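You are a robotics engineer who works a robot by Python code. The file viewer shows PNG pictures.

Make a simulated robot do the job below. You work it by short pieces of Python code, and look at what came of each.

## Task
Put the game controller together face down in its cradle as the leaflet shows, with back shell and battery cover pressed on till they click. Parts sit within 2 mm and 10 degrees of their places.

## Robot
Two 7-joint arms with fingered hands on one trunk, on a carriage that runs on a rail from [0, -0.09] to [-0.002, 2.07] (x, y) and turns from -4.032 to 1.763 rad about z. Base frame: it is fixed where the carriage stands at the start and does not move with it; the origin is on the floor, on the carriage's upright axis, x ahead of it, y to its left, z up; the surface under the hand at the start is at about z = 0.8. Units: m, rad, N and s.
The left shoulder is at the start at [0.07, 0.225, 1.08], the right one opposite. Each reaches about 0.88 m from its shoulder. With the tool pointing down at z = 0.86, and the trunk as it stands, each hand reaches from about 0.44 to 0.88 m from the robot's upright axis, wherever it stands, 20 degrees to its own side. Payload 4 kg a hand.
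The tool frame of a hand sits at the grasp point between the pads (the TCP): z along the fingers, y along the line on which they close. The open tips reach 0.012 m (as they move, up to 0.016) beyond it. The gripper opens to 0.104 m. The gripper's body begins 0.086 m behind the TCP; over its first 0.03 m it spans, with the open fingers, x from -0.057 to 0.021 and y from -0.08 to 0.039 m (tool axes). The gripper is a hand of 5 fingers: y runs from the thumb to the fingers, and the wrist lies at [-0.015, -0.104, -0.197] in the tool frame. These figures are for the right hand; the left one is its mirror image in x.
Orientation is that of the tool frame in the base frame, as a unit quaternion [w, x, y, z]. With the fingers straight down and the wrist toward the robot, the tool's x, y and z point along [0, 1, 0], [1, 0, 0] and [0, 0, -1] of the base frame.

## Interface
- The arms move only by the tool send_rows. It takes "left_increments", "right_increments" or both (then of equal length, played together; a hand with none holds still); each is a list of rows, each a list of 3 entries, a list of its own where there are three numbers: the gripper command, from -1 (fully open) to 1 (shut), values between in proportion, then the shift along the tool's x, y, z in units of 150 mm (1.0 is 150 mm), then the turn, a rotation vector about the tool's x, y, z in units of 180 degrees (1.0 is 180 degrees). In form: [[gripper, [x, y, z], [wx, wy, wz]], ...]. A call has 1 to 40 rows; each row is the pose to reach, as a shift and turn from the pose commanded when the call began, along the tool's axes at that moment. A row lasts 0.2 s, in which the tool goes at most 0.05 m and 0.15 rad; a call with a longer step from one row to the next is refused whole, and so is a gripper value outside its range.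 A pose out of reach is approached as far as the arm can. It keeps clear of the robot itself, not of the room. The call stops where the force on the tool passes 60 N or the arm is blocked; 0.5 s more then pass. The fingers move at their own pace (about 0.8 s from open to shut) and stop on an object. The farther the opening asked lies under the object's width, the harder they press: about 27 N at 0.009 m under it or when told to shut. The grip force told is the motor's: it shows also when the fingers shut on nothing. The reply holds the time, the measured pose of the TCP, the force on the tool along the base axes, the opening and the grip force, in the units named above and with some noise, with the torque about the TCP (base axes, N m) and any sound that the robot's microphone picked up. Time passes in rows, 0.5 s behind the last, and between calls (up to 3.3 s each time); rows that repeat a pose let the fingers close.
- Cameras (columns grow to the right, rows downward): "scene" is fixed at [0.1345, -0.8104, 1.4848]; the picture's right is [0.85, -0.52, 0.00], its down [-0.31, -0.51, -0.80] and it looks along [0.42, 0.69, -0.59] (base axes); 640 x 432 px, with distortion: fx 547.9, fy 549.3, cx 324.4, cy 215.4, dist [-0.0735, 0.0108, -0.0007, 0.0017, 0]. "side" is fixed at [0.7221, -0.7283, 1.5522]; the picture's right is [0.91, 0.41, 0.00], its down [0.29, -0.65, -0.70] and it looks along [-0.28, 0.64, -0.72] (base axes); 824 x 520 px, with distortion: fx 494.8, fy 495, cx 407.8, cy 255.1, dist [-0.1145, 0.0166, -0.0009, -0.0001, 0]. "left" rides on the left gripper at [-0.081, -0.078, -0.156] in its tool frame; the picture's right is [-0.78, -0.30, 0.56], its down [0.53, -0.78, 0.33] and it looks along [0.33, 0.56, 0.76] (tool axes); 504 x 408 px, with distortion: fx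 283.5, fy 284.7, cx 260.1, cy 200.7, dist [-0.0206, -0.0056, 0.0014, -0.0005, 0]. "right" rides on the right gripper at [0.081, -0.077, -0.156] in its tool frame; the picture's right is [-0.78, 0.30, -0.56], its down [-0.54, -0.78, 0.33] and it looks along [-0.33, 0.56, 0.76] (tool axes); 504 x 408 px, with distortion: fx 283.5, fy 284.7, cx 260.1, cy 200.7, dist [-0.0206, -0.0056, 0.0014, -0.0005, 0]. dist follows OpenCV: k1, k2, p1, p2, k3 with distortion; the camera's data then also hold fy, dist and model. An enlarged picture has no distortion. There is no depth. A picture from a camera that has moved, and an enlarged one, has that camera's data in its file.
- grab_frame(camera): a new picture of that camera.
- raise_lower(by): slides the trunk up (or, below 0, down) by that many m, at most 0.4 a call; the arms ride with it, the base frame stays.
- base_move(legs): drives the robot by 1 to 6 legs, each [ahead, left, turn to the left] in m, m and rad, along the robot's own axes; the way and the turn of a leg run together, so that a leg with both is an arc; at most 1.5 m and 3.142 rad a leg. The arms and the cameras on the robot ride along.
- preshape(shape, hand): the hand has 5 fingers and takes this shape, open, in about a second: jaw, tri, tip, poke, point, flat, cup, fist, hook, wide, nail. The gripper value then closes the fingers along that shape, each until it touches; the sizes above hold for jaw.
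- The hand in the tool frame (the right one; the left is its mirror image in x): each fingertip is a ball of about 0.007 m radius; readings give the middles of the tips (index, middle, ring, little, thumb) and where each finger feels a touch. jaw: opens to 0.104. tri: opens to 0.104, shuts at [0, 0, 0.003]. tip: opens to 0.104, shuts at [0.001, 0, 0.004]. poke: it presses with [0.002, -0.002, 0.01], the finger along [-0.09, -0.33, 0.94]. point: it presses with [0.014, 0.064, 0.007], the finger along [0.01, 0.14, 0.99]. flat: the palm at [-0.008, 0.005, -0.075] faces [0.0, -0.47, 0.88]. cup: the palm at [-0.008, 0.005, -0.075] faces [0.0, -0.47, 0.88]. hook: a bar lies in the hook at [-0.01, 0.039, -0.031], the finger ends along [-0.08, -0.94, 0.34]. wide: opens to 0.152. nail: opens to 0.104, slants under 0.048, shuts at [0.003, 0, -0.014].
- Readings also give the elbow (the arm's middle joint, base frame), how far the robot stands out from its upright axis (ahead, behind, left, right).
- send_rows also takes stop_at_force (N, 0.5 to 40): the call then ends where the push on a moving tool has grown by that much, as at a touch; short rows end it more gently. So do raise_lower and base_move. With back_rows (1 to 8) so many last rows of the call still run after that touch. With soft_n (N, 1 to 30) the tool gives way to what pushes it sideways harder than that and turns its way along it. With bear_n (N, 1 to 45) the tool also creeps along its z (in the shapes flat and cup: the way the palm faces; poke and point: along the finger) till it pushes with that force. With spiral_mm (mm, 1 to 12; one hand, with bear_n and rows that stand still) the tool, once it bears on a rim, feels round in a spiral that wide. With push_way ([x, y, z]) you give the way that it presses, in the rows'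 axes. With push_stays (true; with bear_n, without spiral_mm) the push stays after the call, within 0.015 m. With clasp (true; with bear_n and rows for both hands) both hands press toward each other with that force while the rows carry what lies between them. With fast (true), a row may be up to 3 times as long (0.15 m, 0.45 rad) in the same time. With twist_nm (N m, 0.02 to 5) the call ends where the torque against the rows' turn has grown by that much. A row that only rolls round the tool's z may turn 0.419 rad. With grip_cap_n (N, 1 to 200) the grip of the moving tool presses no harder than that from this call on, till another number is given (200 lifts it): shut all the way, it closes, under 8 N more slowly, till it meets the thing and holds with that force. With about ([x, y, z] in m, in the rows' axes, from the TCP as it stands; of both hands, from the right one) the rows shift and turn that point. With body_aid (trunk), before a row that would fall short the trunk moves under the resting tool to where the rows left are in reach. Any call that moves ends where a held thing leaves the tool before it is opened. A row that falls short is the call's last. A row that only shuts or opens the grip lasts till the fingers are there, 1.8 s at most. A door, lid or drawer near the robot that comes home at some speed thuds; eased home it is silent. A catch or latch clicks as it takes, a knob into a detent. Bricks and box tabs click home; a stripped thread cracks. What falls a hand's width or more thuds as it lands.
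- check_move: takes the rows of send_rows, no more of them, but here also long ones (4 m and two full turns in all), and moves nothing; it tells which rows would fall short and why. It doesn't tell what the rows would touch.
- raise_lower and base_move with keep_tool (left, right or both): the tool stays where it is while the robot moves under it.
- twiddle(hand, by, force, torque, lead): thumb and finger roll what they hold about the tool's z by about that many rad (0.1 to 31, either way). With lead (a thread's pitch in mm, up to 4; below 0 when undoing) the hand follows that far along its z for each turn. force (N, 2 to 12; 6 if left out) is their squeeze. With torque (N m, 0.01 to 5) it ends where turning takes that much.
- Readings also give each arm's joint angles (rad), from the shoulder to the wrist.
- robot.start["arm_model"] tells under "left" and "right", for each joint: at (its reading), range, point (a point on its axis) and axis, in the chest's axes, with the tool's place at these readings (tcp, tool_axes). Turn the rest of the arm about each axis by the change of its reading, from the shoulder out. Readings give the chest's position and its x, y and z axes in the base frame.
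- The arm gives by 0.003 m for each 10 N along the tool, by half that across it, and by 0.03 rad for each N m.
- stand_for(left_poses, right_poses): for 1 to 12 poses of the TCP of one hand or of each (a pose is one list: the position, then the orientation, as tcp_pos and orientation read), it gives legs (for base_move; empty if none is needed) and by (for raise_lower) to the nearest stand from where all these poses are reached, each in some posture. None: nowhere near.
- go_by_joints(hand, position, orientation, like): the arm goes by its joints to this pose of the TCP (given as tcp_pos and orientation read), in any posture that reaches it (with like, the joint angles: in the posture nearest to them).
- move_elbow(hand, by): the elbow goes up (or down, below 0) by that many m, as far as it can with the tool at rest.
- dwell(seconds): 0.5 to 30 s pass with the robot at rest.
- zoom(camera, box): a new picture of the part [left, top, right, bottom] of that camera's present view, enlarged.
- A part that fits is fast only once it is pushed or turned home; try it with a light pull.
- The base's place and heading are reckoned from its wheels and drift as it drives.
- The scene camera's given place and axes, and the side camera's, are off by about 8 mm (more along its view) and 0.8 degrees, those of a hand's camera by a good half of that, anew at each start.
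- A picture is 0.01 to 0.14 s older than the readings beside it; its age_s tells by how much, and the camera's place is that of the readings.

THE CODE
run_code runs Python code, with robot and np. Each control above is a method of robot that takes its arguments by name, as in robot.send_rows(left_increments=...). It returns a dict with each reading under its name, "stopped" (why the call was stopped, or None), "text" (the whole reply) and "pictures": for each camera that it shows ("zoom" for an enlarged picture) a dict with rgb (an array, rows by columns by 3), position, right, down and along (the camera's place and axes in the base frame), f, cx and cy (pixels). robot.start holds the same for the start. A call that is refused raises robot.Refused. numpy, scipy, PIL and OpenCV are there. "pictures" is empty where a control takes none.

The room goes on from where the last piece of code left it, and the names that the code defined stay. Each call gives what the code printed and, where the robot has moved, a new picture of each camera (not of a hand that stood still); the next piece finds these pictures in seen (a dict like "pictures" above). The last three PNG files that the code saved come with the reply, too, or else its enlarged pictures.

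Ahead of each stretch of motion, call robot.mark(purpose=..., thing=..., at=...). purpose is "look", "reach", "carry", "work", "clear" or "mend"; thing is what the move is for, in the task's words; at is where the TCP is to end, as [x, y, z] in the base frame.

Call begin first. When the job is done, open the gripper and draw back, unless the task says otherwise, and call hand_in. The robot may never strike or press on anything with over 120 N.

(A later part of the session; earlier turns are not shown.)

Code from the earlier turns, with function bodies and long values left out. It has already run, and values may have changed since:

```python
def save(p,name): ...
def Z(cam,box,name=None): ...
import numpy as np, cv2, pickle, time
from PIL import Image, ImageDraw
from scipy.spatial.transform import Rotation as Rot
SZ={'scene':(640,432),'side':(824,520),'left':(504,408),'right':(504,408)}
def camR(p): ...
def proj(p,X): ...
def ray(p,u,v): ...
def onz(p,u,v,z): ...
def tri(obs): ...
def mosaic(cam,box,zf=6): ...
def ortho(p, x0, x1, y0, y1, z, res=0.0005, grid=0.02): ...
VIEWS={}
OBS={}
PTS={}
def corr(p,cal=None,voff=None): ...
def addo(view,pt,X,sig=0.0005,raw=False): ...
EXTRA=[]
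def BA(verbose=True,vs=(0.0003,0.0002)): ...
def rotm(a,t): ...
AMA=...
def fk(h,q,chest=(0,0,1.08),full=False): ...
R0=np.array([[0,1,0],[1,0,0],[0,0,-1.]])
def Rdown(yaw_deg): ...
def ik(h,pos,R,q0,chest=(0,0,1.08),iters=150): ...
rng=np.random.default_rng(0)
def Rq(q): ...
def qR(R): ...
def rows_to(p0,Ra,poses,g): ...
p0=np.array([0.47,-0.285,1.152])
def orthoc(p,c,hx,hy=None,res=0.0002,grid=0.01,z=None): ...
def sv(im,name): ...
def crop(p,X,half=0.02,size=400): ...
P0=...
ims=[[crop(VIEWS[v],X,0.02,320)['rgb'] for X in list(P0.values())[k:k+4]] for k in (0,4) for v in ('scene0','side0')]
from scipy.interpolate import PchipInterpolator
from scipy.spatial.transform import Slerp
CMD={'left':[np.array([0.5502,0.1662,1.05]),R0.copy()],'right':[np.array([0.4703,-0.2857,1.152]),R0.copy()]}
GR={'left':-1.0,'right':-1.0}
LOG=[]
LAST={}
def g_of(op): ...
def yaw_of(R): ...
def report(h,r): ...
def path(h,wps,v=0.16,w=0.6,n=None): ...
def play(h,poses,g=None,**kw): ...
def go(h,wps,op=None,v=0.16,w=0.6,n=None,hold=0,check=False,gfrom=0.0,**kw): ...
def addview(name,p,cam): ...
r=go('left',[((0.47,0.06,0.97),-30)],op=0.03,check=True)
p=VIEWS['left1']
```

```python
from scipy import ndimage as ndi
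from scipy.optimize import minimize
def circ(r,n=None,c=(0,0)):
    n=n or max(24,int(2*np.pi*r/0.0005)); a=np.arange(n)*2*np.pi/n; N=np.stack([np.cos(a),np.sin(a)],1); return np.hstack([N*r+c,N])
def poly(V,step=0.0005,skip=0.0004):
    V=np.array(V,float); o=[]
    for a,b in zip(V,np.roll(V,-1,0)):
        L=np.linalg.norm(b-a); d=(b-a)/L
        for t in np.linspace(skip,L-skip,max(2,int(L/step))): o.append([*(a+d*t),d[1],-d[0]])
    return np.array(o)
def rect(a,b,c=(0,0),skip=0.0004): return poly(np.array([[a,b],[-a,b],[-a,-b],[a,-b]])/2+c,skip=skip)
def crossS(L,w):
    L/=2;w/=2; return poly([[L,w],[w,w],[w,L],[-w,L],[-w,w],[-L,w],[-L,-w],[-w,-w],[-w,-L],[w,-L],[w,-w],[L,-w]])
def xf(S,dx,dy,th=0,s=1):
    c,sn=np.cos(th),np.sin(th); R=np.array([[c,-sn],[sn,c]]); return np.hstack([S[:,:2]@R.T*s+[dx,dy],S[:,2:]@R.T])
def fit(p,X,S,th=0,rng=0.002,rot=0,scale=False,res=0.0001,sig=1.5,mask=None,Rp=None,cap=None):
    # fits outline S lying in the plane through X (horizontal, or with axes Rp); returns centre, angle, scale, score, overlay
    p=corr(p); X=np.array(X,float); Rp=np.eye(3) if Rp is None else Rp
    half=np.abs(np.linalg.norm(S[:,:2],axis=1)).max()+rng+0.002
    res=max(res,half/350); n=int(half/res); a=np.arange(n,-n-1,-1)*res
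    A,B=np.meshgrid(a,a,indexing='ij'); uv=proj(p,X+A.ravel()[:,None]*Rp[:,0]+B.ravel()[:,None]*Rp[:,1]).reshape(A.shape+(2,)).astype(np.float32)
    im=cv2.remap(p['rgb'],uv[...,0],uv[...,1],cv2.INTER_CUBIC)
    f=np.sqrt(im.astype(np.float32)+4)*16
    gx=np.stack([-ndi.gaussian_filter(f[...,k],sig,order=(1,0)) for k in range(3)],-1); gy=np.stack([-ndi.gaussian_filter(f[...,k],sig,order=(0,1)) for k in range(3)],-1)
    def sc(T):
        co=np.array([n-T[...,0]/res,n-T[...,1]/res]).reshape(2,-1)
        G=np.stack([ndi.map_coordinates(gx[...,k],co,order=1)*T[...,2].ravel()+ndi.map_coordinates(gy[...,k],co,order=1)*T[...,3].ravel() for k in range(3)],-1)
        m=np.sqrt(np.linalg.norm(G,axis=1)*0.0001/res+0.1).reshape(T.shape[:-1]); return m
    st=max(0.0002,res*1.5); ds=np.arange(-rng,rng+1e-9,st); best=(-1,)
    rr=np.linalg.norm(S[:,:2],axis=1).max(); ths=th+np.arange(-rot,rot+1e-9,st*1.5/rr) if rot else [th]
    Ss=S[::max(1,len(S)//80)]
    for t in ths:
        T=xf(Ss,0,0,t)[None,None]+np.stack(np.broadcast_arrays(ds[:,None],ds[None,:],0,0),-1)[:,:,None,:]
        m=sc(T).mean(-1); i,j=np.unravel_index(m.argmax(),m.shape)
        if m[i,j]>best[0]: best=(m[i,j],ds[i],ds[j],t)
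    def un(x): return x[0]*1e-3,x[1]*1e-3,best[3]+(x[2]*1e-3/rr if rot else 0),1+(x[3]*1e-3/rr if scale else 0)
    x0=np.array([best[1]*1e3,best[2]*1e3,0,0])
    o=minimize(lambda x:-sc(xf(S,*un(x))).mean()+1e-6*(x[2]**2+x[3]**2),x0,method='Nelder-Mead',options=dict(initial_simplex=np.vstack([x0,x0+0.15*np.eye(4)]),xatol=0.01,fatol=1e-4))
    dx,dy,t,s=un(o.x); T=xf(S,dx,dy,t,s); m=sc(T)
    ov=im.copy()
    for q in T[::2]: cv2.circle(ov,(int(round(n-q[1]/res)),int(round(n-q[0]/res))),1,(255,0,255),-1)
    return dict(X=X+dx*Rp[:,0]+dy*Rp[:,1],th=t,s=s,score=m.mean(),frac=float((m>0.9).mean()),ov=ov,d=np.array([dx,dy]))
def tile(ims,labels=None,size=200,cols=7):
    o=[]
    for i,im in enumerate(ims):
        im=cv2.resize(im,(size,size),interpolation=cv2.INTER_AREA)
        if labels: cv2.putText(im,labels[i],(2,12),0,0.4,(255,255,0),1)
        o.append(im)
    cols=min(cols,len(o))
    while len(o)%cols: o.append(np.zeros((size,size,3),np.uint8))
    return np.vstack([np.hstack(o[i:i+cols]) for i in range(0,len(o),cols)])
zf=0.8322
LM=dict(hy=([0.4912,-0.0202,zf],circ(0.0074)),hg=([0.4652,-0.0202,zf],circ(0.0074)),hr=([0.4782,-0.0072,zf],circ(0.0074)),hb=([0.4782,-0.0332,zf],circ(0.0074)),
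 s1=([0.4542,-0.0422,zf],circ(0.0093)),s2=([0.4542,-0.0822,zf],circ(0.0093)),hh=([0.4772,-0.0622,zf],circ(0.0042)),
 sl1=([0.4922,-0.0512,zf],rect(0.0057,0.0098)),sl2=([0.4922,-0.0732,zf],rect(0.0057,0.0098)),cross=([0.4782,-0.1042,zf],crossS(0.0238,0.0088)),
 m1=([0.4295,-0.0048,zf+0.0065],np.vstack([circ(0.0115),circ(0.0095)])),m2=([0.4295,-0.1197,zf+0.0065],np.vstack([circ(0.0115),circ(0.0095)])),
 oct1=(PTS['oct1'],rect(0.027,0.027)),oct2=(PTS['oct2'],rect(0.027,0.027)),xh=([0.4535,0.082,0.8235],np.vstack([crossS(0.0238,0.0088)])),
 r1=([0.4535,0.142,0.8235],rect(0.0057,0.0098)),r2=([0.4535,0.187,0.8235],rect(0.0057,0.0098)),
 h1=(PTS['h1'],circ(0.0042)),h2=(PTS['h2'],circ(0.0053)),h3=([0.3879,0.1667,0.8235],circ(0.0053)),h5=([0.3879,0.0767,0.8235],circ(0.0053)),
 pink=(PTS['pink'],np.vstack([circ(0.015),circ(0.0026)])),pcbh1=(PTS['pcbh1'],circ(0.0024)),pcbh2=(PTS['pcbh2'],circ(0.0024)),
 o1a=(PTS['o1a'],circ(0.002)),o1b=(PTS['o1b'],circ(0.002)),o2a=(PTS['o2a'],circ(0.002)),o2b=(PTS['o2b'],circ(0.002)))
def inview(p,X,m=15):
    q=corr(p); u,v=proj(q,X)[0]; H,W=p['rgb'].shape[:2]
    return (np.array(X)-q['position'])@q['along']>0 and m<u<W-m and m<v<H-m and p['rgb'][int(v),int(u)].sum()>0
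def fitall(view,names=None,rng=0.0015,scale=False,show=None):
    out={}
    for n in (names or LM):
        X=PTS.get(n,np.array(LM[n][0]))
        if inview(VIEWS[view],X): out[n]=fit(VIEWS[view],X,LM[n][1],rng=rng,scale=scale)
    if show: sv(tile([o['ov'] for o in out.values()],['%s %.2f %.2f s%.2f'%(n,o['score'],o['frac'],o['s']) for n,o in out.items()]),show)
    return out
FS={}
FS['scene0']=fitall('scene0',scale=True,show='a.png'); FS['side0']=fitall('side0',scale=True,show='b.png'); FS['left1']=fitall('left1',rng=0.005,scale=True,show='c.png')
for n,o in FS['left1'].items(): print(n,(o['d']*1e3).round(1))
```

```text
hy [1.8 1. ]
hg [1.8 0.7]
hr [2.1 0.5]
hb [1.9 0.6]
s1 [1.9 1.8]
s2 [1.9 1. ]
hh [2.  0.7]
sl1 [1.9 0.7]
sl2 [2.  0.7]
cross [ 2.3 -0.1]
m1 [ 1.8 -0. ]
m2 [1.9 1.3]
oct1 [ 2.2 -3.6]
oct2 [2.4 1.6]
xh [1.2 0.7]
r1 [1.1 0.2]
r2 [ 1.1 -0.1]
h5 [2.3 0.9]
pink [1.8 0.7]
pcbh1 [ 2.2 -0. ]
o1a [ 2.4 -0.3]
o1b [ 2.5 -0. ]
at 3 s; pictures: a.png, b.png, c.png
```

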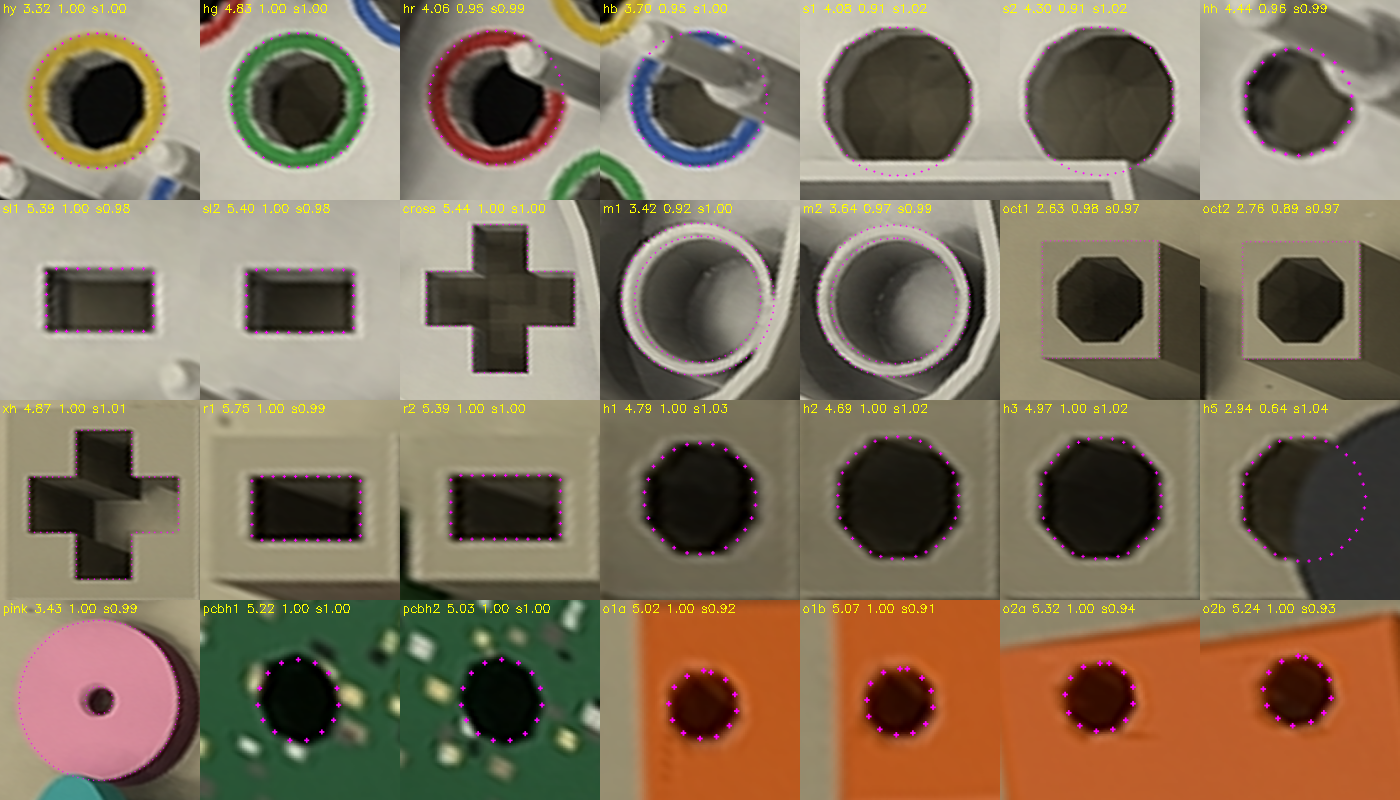

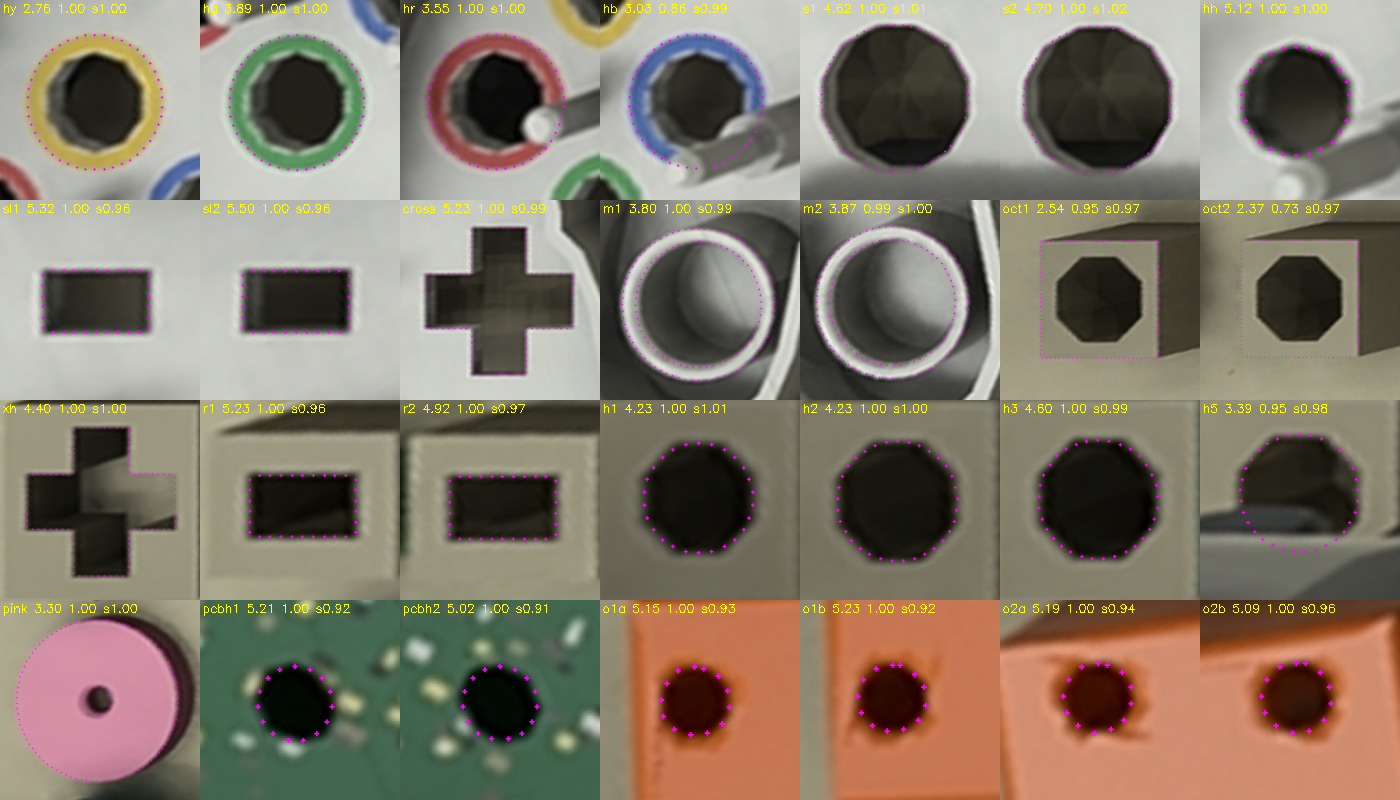

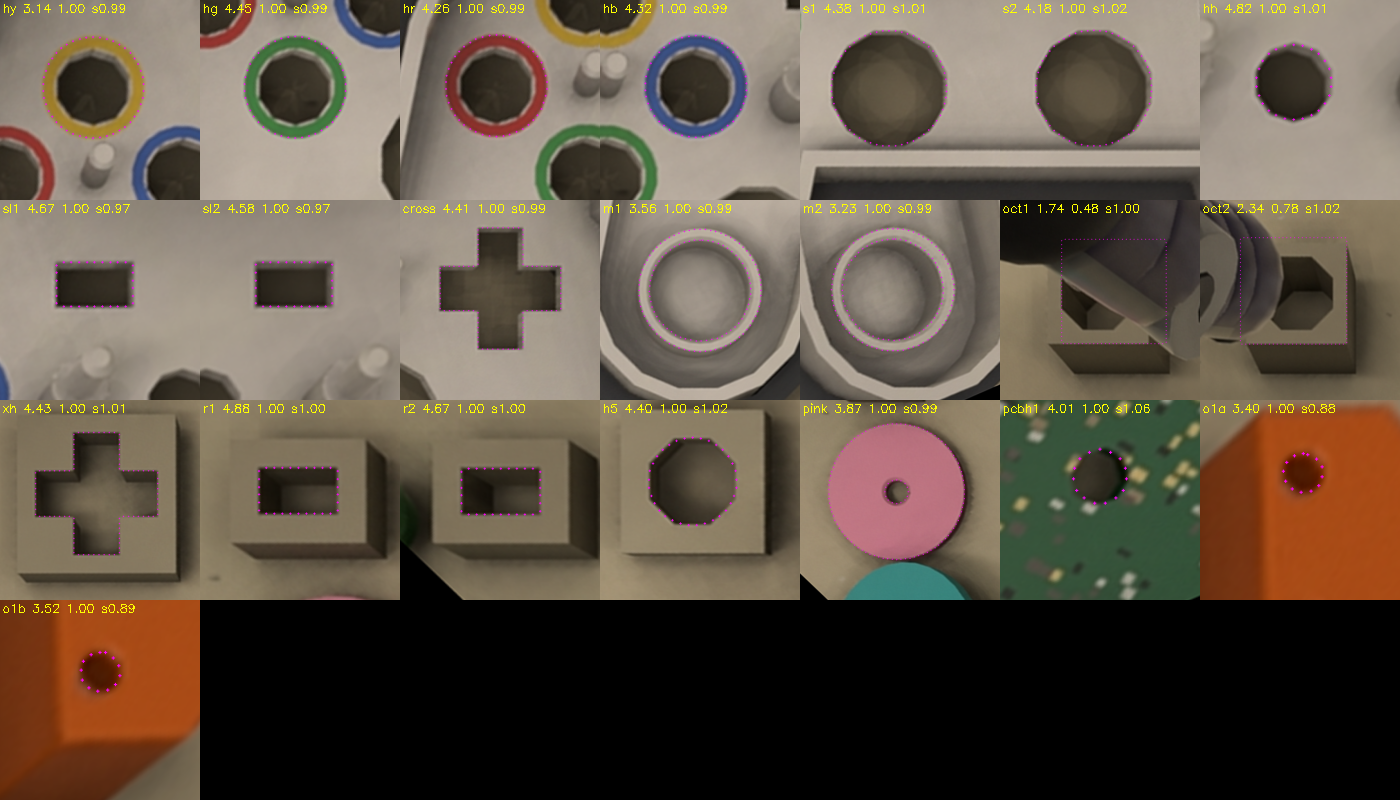

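```python
LM['oct1']=(PTS['oct1'],circ(0.0098)); LM['oct2']=(PTS['oct2'],circ(0.0098))
for n in ['s1','s2']: LM[n]=(LM[n][0],circ(0.00945))
for n in ['sl1','sl2','r1','r2']: LM[n]=(LM[n][0],rect(0.0056,0.0096))
for n in ['o1a','o1b','o2a','o2b']: LM[n]=(LM[n][0],circ(0.00185))
LM['pcbh1']=(LM['pcbh1'][0],circ(0.0023)); LM['pcbh2']=(LM['pcbh2'][0],circ(0.0023))
OBS.clear()
def usefits(view,out,skip=(),sig=0.00012,smin=2.6):
    used=[]
    for n,o in out.items():
        if n in skip or o['frac']<0.85 or o['score']<smin: continue
        addo(view,n,o['X'],sig); used.append(n)
    return used
FS['scene0']=fitall('scene0'); FS['side0']=fitall('side0'); FS['left1']=fitall('left1',rng=0.004); FS['left0']=fitall('left0',show='a.png'); FS['right0']=fitall('right0',show='b.png')
usefits('scene0',FS['scene0'],['h5']); usefits('side0',FS['side0'],['h5']); usefits('left1',FS['left1'],['oct1','oct2']); print(usefits('left0',FS['left0']),usefits('right0',FS['right0']))
D=BA(vs=(0.001,0.0006))
for n in LM:
    if n in PTS: print(n,PTS[n])
r=LAST['r']
def tips(h,r=None):
    r=r or LAST['r']; return np.array(r[h+'_tcp_pos'])+np.array(r[h+'_fingertips'])@Rq(r[h+'_orientation']).T
def zoomat(cam,X,zf=6,name=None):
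    base=corr(dict(robot.grab_frame(camera=cam)['pictures'][cam],cam=cam)); u,v=proj(base,X)[0]
    W,H=SZ[cam]; w,h=W/zf,H/zf; l=float(np.clip(u-w/2,0,W-w)); t=float(np.clip(v-h/2,0,H-h))
    p=robot.zoom(camera=cam,box=[l,t,l+w,t+h])['pictures']['zoom']; p['cam']=cam
    if name: addview(name,p,cam)
    return p
def drawballs(q,T,r=0.007):
    im=q['rgb'].copy()
    for X in T:
        u,v=proj(q,X)[0]; cv2.circle(im,(int(u*16),int(v*16)),int(16*r*q['f']/np.linalg.norm(X-q['position'])),(0,255,0),1,cv2.LINE_AA,4)
    return im
T=tips('left'); c=(T[0]+T[4])/2
ims=[]
for cam in ['scene','side']:
    p=zoomat(cam,c+[0,0,0.02],name=cam+'1'); q=crop(p,c+[0,0,0.015],0.05,560); ims.append(drawballs(q,T))
q=crop(VIEWS['left1'],c,0.05,560); ims.append(drawballs(q,T))
sv(np.hstack(ims),'c.png')
```

```text
['oct1', 'oct2', 'xh', 'r1', 'r2', 'pink'] ['cross', 'pcbh1', 'pcbh2', 'o1a', 'o1b', 'o2a', 'o2b']
scene rot mrad [-1.4 -1.9  2. ] t mm [-3.66 -1.61  7.37] sd [3.  2.4 3.1 2.6 2.9 4.3]
side rot mrad [-9.3  1.4  4.4] t mm [ 0.17 -5.21  2.87] sd [3.  2.5 3.2 2.8 2.9 4.2]
left rot mrad [-0.8  5.2 -1.9] t mm [-2.14 -2.33  3.22] sd [2.8 3.2 2.6 1.6 1.6 2.6]
right rot mrad [ 3.9 -4.1  6.3] t mm [ 3.01  3.85 10.46] sd [3.5 3.4 2.9 2.1 1.9 2.4]
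scene0 27 rms 0.26 bad [] 
side0 27 rms 0.25 bad [] 
left1 19 rms 0.30 bad [] [ 0.36 -0.02  0.22  0.09 -0.05 -0.31]
left0 6 rms 0.16 bad [] [-0.39  0.23 -0.3  -0.19 -0.06  0.36]
right0 7 rms 1.05 bad [('pcbh1', array([-2.8,  2.5]))] [ 0.16 -0.17  0.26  0.14  0.18  0.15]
pt sd mm [1.75 1.63 3.32]
hy [ 0.4929 -0.0217  0.8323]
hg [ 0.467  -0.0218  0.8323]
hr [ 0.4799 -0.0088  0.8323]
hb [ 0.48   -0.0347  0.8323]
s1 [ 0.4561 -0.0436  0.8323]
s2 [ 0.4561 -0.0834  0.8323]
hh [ 0.479  -0.0635  0.8323]
sl1 [ 0.4939 -0.0526  0.8322]
sl2 [ 0.494  -0.0745  0.8323]
cross [ 0.48   -0.1053  0.8322]
m1 [ 0.4311 -0.0068  0.8391]
m2 [ 0.4312 -0.1201  0.8389]
oct1 [0.5246 0.1436 0.8313]
oct2 [0.5247 0.0858 0.8313]
xh [0.455  0.0807 0.8224]
r1 [0.4549 0.1405 0.8224]
r2 [0.4549 0.1852 0.8225]
h1 [0.3901 0.255  0.8224]
h2 [0.3901 0.2101 0.8224]
h3 [0.3901 0.1654 0.8224]
pink [0.4281 0.1375 0.8173]
pcbh1 [ 0.4511 -0.2001  0.821 ]
pcbh2 [ 0.4373 -0.2266  0.821 ]
o1a [ 0.6197 -0.2563  0.8252]
o1b [ 0.6057 -0.2567  0.8251]
o2a [ 0.4323 -0.3055  0.825 ]
o2b [ 0.4345 -0.3192  0.8249]
at 3 s; pictures: a.png, b.png, c.png
```

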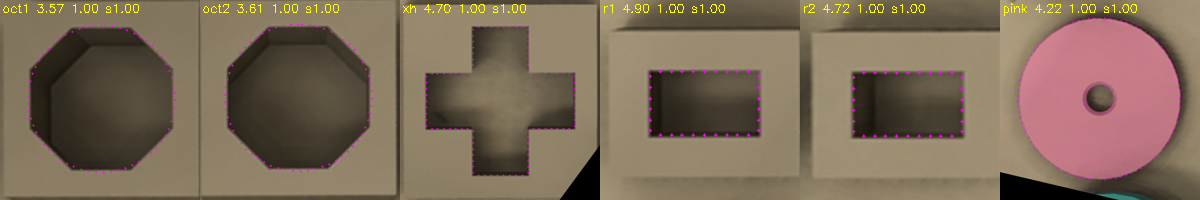

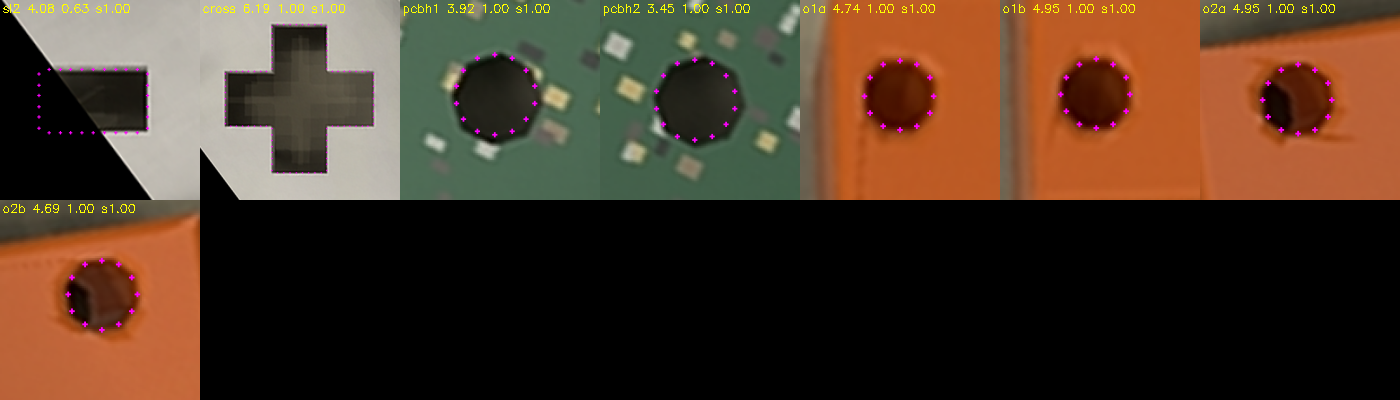

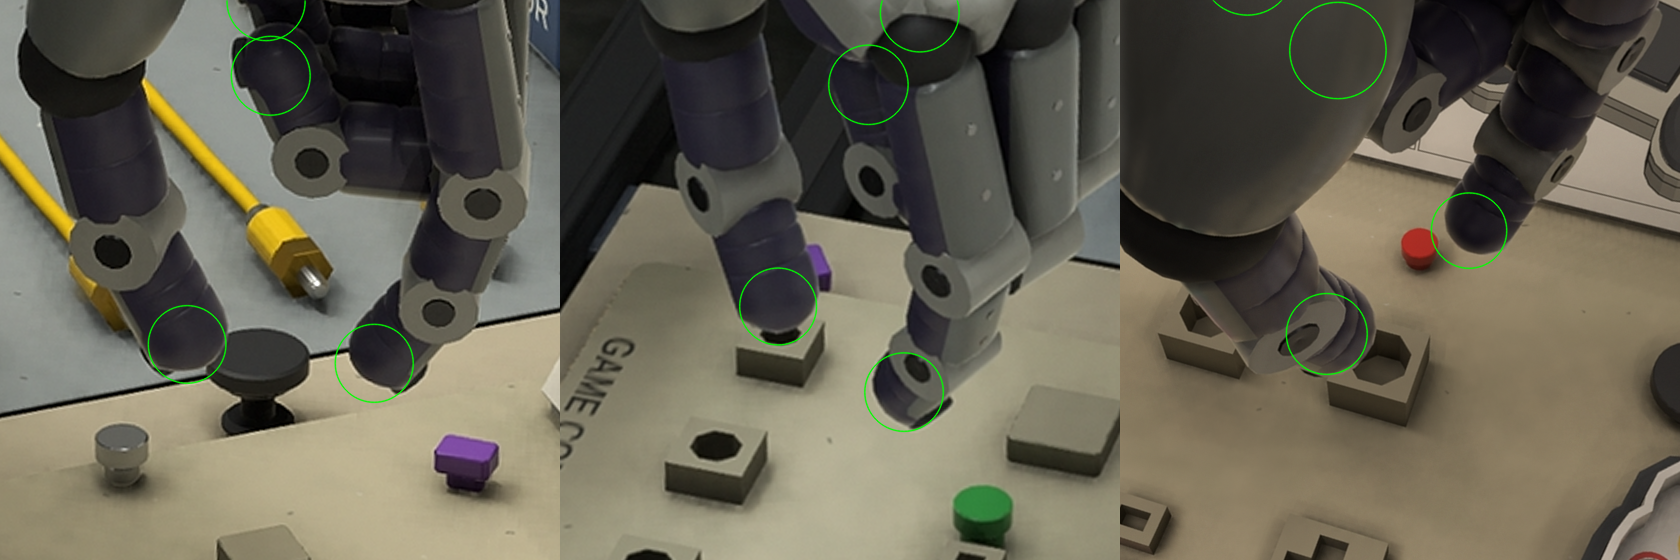

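```python
def facing(p,X,up=(0,0,1.)):
    p=corr(p); a=np.array(X)-p['position']; a/=np.linalg.norm(a); u=np.array(up,float); u=u-a*(u@a); u/=np.linalg.norm(u)
    return np.stack([u,np.cross(-a,u),-a],1)   # x=up in picture, y=left
def arc(r,a0,a1,n=40):
    a=np.radians(np.linspace(a0,a1,n)); N=np.stack([np.cos(a),np.sin(a)],1); return np.hstack([N*r,N])
ims=[]
for v in ['scene1','side1','left1']:
    for X in (T[0],T[4]):
        q=crop(VIEWS[v],X,0.0125,500); im=(255*(q['rgb']/255.)**0.6).astype(np.uint8)
        for k in range(0,500,50): cv2.line(im,(k,0),(k,6),(255,255,0),1); cv2.line(im,(0,k),(6,k),(255,255,0),1)
        q['rgb']=im; ims.append(drawballs(q,[X]))
sv(np.vstack([np.hstack(ims[0::2]),np.hstack(ims[1::2])]),'a.png')
```

```text
at 3 s; pictures: a.png
```

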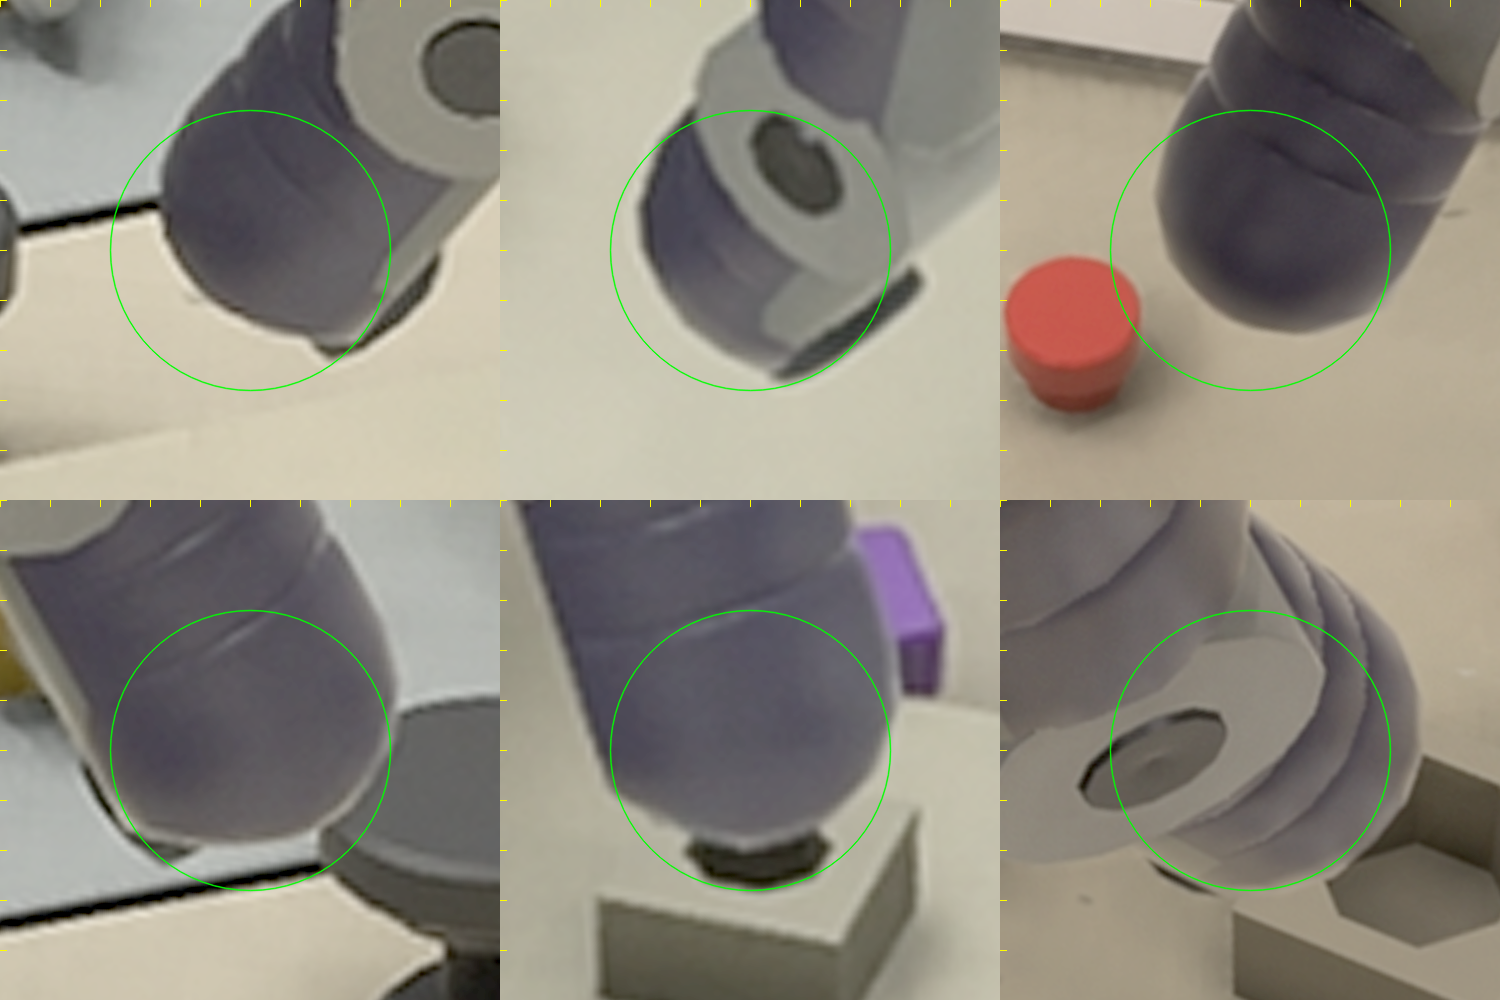

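```python
KNOWN={}
def known_res(cal,P): return np.concatenate([(P[n]-X)/s for n,(X,s) in KNOWN.items() if n in P]+[np.zeros(1)])
EXTRA[:]=[known_res]
cm=(T[0]+T[4])/2
for v,(du,dv) in {'scene1':(22,-50),'side1':(12,-37),'left1':(32,-25)}.items():
    Rp=facing(VIEWS[v],cm); addo(v,'tip1',cm-dv/20e3*Rp[:,0]-du/20e3*Rp[:,1],0.0005)
KNOWN['tip1']=(cm,0.0006)
OBS.pop(('right0','pcbh1'));OBS.pop(('right0','pcbh2'))
D=BA(vs=(0.001,0.0006))
print(PTS['hy'],PTS['hb'],PTS['pink'],PTS['tip1']-cm)
def multi(views,X,S,th=0,rng=0.003,rot=0,scale=False,it=3,show=None):
    X=np.array(X,float)
    for k in range(it):
        os_=[fit(VIEWS[v],X,S,th,rng if k==0 else 0.0008,rot if k==0 else min(rot,0.05),scale) for v in views]
        X,e=tri([(corr(VIEWS[v]),*proj(corr(VIEWS[v]),o['X'])[0]) for v,o in zip(views,os_)]); th=np.mean([o['th'] for o in os_])
    print('X',X,'err mm',(np.array(e)*1e3).round(2),'th',[round(np.degrees(o['th']),1) for o in os_],'s',[round(o['s'],3) for o in os_],'score',[round(o['score'],1) for o in os_])
    if show is not None: show+= [o['ov'] for o in os_]
    return X,th
ov=[]; dW=PTS['hy']-np.array([0.4912,-0.0206,0.8323]); print(dW)
PART={}
for n,X,vs in [('yel',[0.3865,-0.0533,0.825],['scene0','side0','left1']),('red',[0.5737,0.089,0.8252],['scene0','side0','left0','left1']),('green',[0.4511,0.205,0.8255],['scene0','side0','left0']),('blue',[0.3445,-0.0525,0.825],['scene0','side0'])]:
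    print(n); PART[n]=multi(vs,np.array(X)+dW,circ(0.0062),rng=0.002,scale=True,show=ov)[0]
sv(tile(ov,cols=6),'a.png')
```

```text
scene rot mrad [-0.9 -1.8  3.2] t mm [-4.01 -0.18  7.64] sd [2.7 2.3 3.  2.4 2.7 4.1]
side rot mrad [-8.1  1.3  5. ] t mm [-0.09 -4.81  3.61] sd [2.6 2.5 3.1 2.5 2.6 3.9]
left rot mrad [-1.4  5.1 -0.9] t mm [-1.24 -0.43  4.84] sd [2.5 3.  2.4 1.  0.9 1.1]
right rot mrad [ 4.2 -3.7  7.1] t mm [ 1.84  4.27 11.77] sd [3.4 3.5 2.9 1.9 1.7 1.5]
scene0 27 rms 0.24 bad [] 
side0 27 rms 0.20 bad [] 
left1 20 rms 0.30 bad [] [ 0.37 -0.3   0.35  0.33 -0.   -0.47]
left0 6 rms 0.15 bad [] [-0.43  0.51 -0.39 -0.39 -0.02  0.54]
right0 5 rms 0.13 bad [] [ 0.17 -0.15  0.29  0.09  0.2   0.17]
scene1 1 rms 0.44 bad [] 
side1 1 rms 0.47 bad [] 
pt sd mm [0.83 0.92 1.02]
[ 0.4927 -0.0211  0.8293] [ 0.4797 -0.0341  0.8293] [0.4276 0.1384 0.814 ] [ 0.0002 -0.0002  0.0001]
[ 0.0015 -0.0005 -0.003 ]
yel
X [ 0.3878 -0.0551  0.8224] err mm [0.22 0.23 0.04] th [np.float64(0.0), np.float64(0.0), np.float64(0.0)] s [np.float64(1.025), np.float64(0.992), np.float64(1.013)] score [np.float64(2.9), np.float64(3.5), np.float64(3.1)]
red
X [0.5753 0.0888 0.8223] err mm [0.03 0.08 0.05 0.09] th [np.float64(0.0), np.float64(0.0), np.float64(0.0), np.float64(0.0)] s [np.float64(1.039), np.float64(1.034), np.float64(1.04), np.float64(1.033)] score [np.float64(3.2), np.float64(3.2), np.float64(3.2), np.float64(3.0)]
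green
X [0.4524 0.2055 0.822 ] err mm [0.14 0.05 0.17] th [np.float64(0.0), np.float64(0.0), np.float64(0.0)] s [np.float64(1.048), np.float64(1.037), np.float64(1.008)] score [np.float64(3.1), np.float64(3.1), np.float64(3.3)]
blue
X [ 0.3458 -0.0514  0.8227] err mm [0.14 0.14] th [np.float64(0.0), np.float64(0.0)] s [np.float64(1.037), np.float64(1.0)] score [np.float64(3.6), np.float64(3.9)]
at 3 s; pictures: a.png
```

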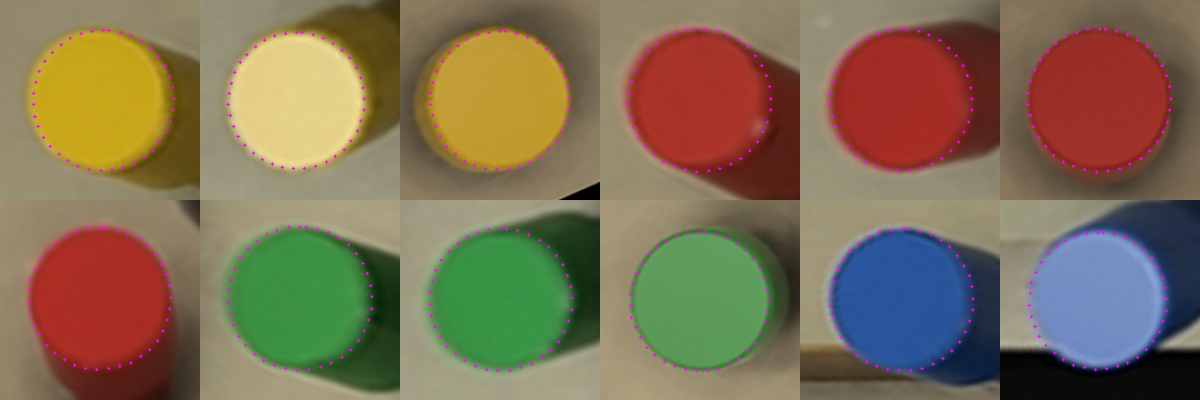

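```python
def report(h,r):
    LAST['r']=r; LOG.append((h,[c.copy() for c in CMD[h]],{k:v for k,v in r.items() if k not in('pictures','text')}))
    p=np.array(r[h+'_tcp_pos']); R=Rq(r[h+'_orientation']); ft=np.array(r[h+'_fingertips'])
    print('t=%.1f'%r['time_s'],h,'cmd',CMD[h][0],'yaw %.1f'%yaw_of(CMD[h][1]),'meas-cmd mm',((p-CMD[h][0])*1e3).round(1),'rot mrad',(Rot.from_matrix(R@CMD[h][1].T).as_rotvec()*1e3).round(1),'F',r[h+'_ft_force'],'open',r[h+'_opening'],'grip',r[h+'_gripper_force'],'stopped',r['stopped'],'\n    tips mm',(ft[0]*1e3).round(1),(ft[4]*1e3).round(1),'q',r[h+'_joint angles'],'chest z',r['chest position'][2])
    base=['time_s','trunk travel','robot x','stands out','chest ','left joints allow','right joints allow']+[a+'_'+s for a in('left','right') for s in ['tcp_pos','orientation','ft_force','ft_torque','opening','gripper_force','shape','fingertips','joint angles','elbow']]
    extra=[l for l in r['text'].split('\n') if not any(l.startswith(s) for s in base)]
    if extra: print('    >>',' | '.join(extra))
r=go('left',[((0.40,-0.04,0.89),-56),((0.3878,-0.0551,0.85),-60)],check=True,hold=1)
addview('left2',mosaic('left',[100,0,504,408],4),'left')
p=VIEWS['left2']; print(p['position'])
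sv(cv2.resize(p['rgb'],None,fx=0.6,fy=0.6,interpolation=cv2.INTER_AREA),'a.png')
FS['left2']=fitall('left2',rng=0.003,show='b.png')
for n,o in FS['left2'].items(): print(n,(o['d']*1e3).round(1))
T=tips('left'); c=(T[0]+T[4])/2
ims=[]
for cam in ['scene','side']:
    p=zoomat(cam,c,name=cam+'2'); q=crop(p,c-[0,0,0.005],0.04,560); ims.append(drawballs(q,T))
q=crop(VIEWS['left2'],c,0.04,560); ims.append(drawballs(q,T))
sv(np.hstack(ims),'c.png')
```

```text
t=4.9 left cmd [ 0.3878 -0.0551  0.85  ] yaw -60.0 meas-cmd mm [-0.5 -0.2  0. ] rot mrad [ 0.9  4.4 -3.6] F [-0.5, 0.1, -0.2] open 0.0297 grip 0.1 stopped None 
    tips mm [-0.1 21.9  4.5] [  0.1 -23.5   2.8] q [1.082, 0.408, -1.21, 2.203, 0.929, -1.403, 0.569] chest z 1.0797
[ 0.2776 -0.0285  1.0041]
hy [2.2 1.1]
hg [2.8 1. ]
hr [-2.7 -0.6]
hb [ 3.1 -2.8]
s1 [-0.3 -3. ]
s2 [2.3 1.6]
hh [-2.2  1.9]
sl1 [0.4 3.2]
sl2 [-0.6 -3.1]
cross [3.  2.8]
m1 [-2.5 -0.8]
m2 [-1.9  0.3]
pcbh1 [-1.3  0. ]
pcbh2 [-2.2  1.1]
o1a [-2.6  0.8]
o1b [-2.5  0.7]
o2a [-1.7  1.2]
o2b [-1.7  1.1]
at 5 s; pictures: scene, left, side, a.png, b.png, c.png
```

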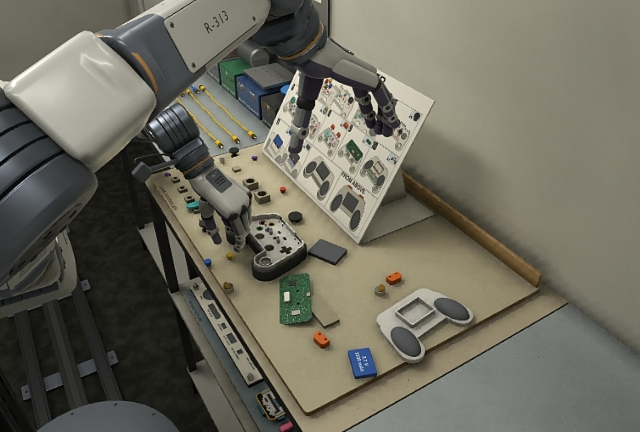

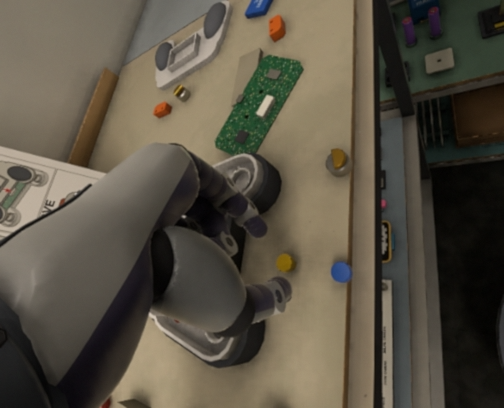

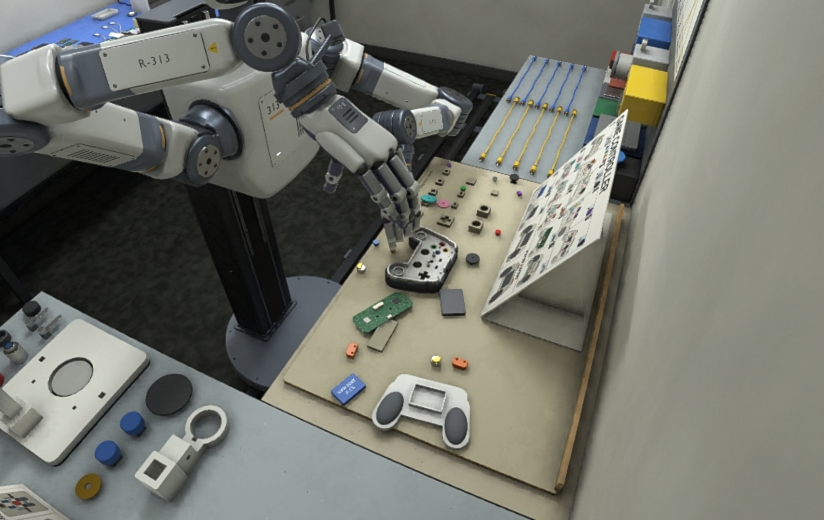

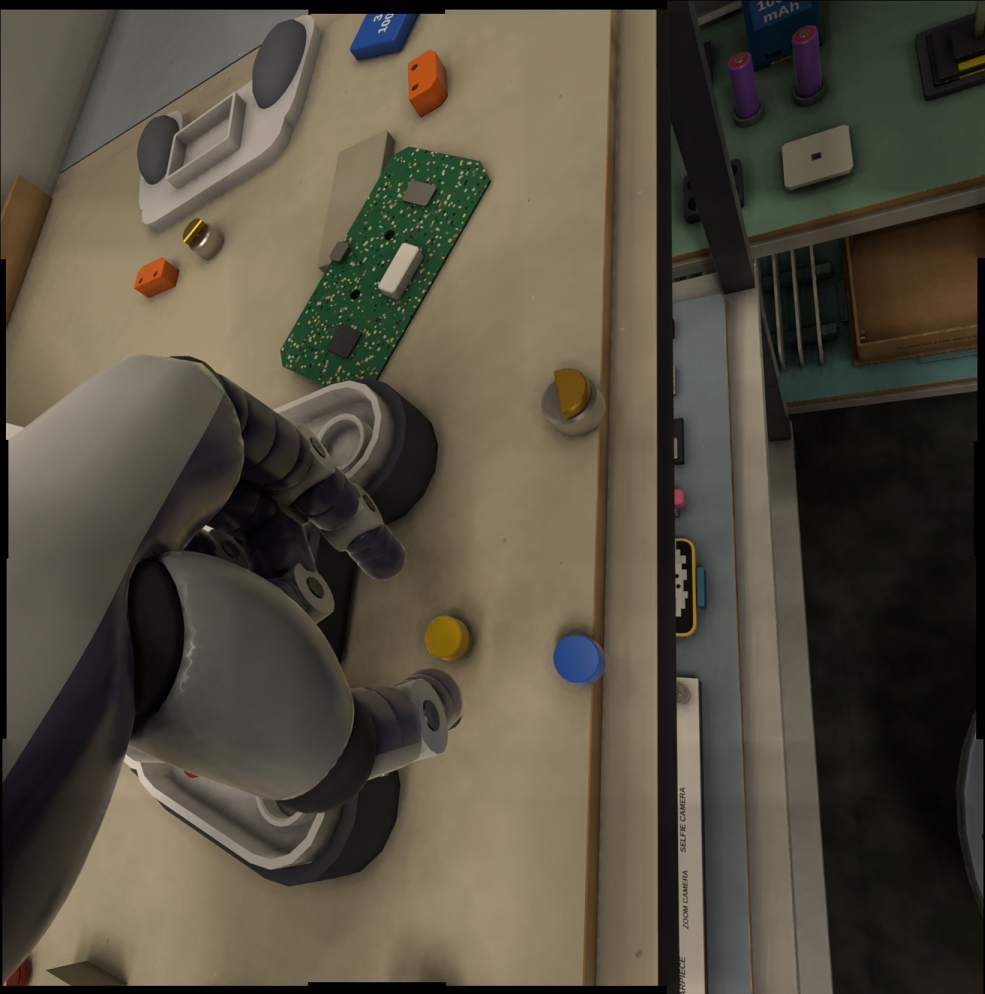

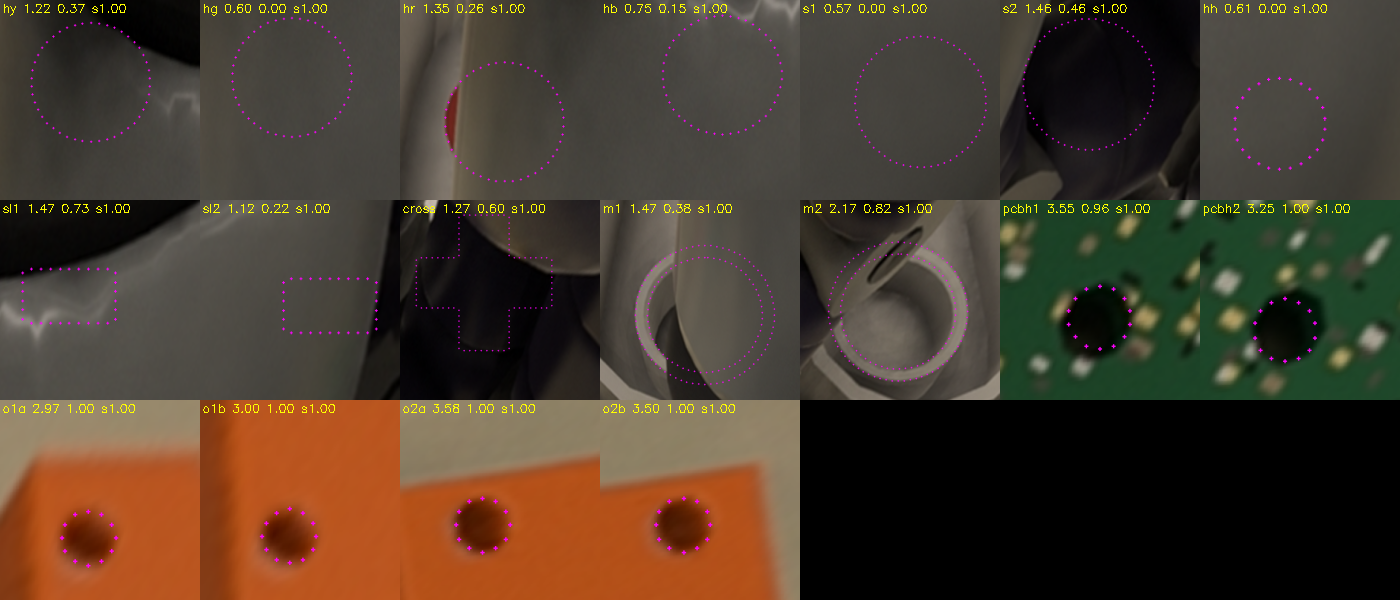

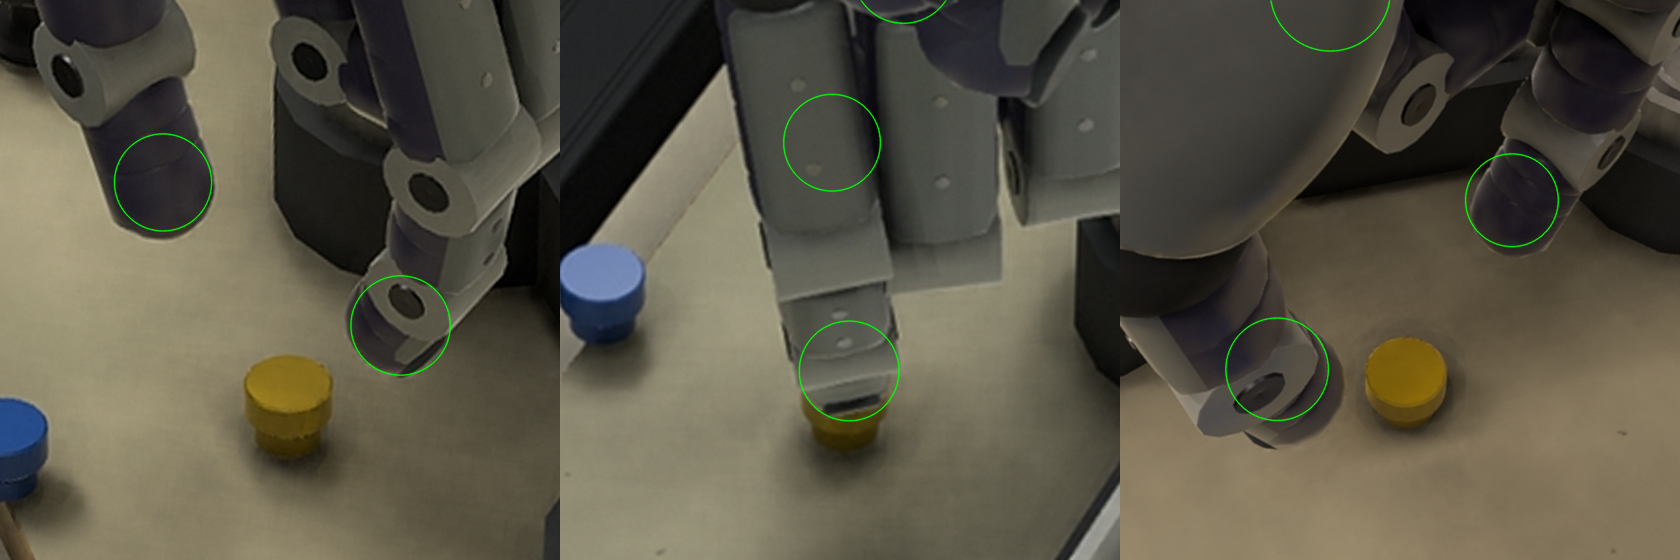

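```python
r=LAST['r']; print(r['pictures'].keys())
def mount(p,pos,R): return R.T@(p['position']-pos), (camR(p)@R)
for k in range(3):
    p=robot.grab_frame(camera='left')['pictures']['left']; print(p['position'],p['along'],p['right'],p['age_s'])
print(seen['left']['position'],seen['left']['along'])
for nm,p,rr in [('0',VIEWS['left0'],robot.start),('1',VIEWS['left1'],LOG[1][2]),('2',VIEWS['left2'],r)]+[(k,v,r) for k,v in r['pictures'].items() if k=='left']:
    t,Rm=mount(p,np.array(rr['left_tcp_pos']),Rq(rr['left_orientation'])); print(nm,t,Rm.ravel())
    pf,Rf=fk('left',rr['left_joint angles'],rr['chest position']); print('   fk',pf,rr['left_tcp_pos'],mount(p,pf,Rf)[0])
t,Rm=mount(VIEWS['right0'],np.array(robot.start['right_tcp_pos']),Rq(robot.start['right_orientation'])); print(t,Rm.ravel())
c=robot.check_move(left_increments=[[GR['left'],[0,0,0],[0,0,0]]]); print(c)
```

```text
dict_keys([])
[ 0.2776 -0.0285  1.0041] [ 0.5623 -0.3156 -0.7644] [-0.8234 -0.1281 -0.5528] 0.021
[ 0.2776 -0.0285  1.0041] [ 0.5623 -0.3156 -0.7644] [-0.8234 -0.1281 -0.5528] 0.021
[ 0.2776 -0.0285  1.0041] [ 0.5623 -0.3156 -0.7644] [-0.8234 -0.1281 -0.5528] 0.021
[ 0.2776 -0.0285  1.0041] [ 0.5623 -0.3156 -0.7644]
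0 [-0.0818 -0.0798 -0.1552] [-0.7771 -0.2958  0.5556  0.5338 -0.7775  0.3326  0.3336  0.555   0.762 ]
   fk [0.5495 0.1666 1.0503] [0.5509, 0.1661, 1.0502] [-0.0824 -0.0784 -0.155 ]
1 [-0.0802 -0.0765 -0.1554] [-0.7768 -0.2968  0.5555  0.535  -0.7764  0.3333  0.3323  0.556   0.7618]
   fk [0.4687 0.0605 0.9705] [0.468, 0.0606, 0.9699] [-0.0806 -0.0771 -0.1547]
2 [-0.0824 -0.0782 -0.1536] [-0.7763 -0.2964  0.5563  0.5348 -0.7769  0.3324  0.3337  0.5555  0.7616]
   fk [ 0.3858 -0.0554  0.85  ] [0.3873, -0.0553, 0.85] [-0.081  -0.0775 -0.1536]
[ 0.0811 -0.0781 -0.1573] [-0.7769  0.2968 -0.5553 -0.5341 -0.7778  0.3315 -0.3335  0.5541  0.7627]
{'stopped': None, 'text': 'every row is in reach\nleft fingertips at the last pose, as now bent (base frame): [[0.399, -0.074, 0.846], [0.394, -0.047, 0.897], [0.406, -0.037, 0.905], [0.415, -0.03, 0.912], [0.376, -0.035, 0.847]]', 'every row is in reach': '', 'left fingertips at the last pose, as now bent (base frame)': [[0.399, -0.074, 0.846], [0.394, -0.047, 0.897], [0.406, -0.037, 0.905], [0.415, -0.03, 0.912], [0.376, -0.035, 0.847]], 'pictures': {}}
at 5 s; pictures: scene, side
```

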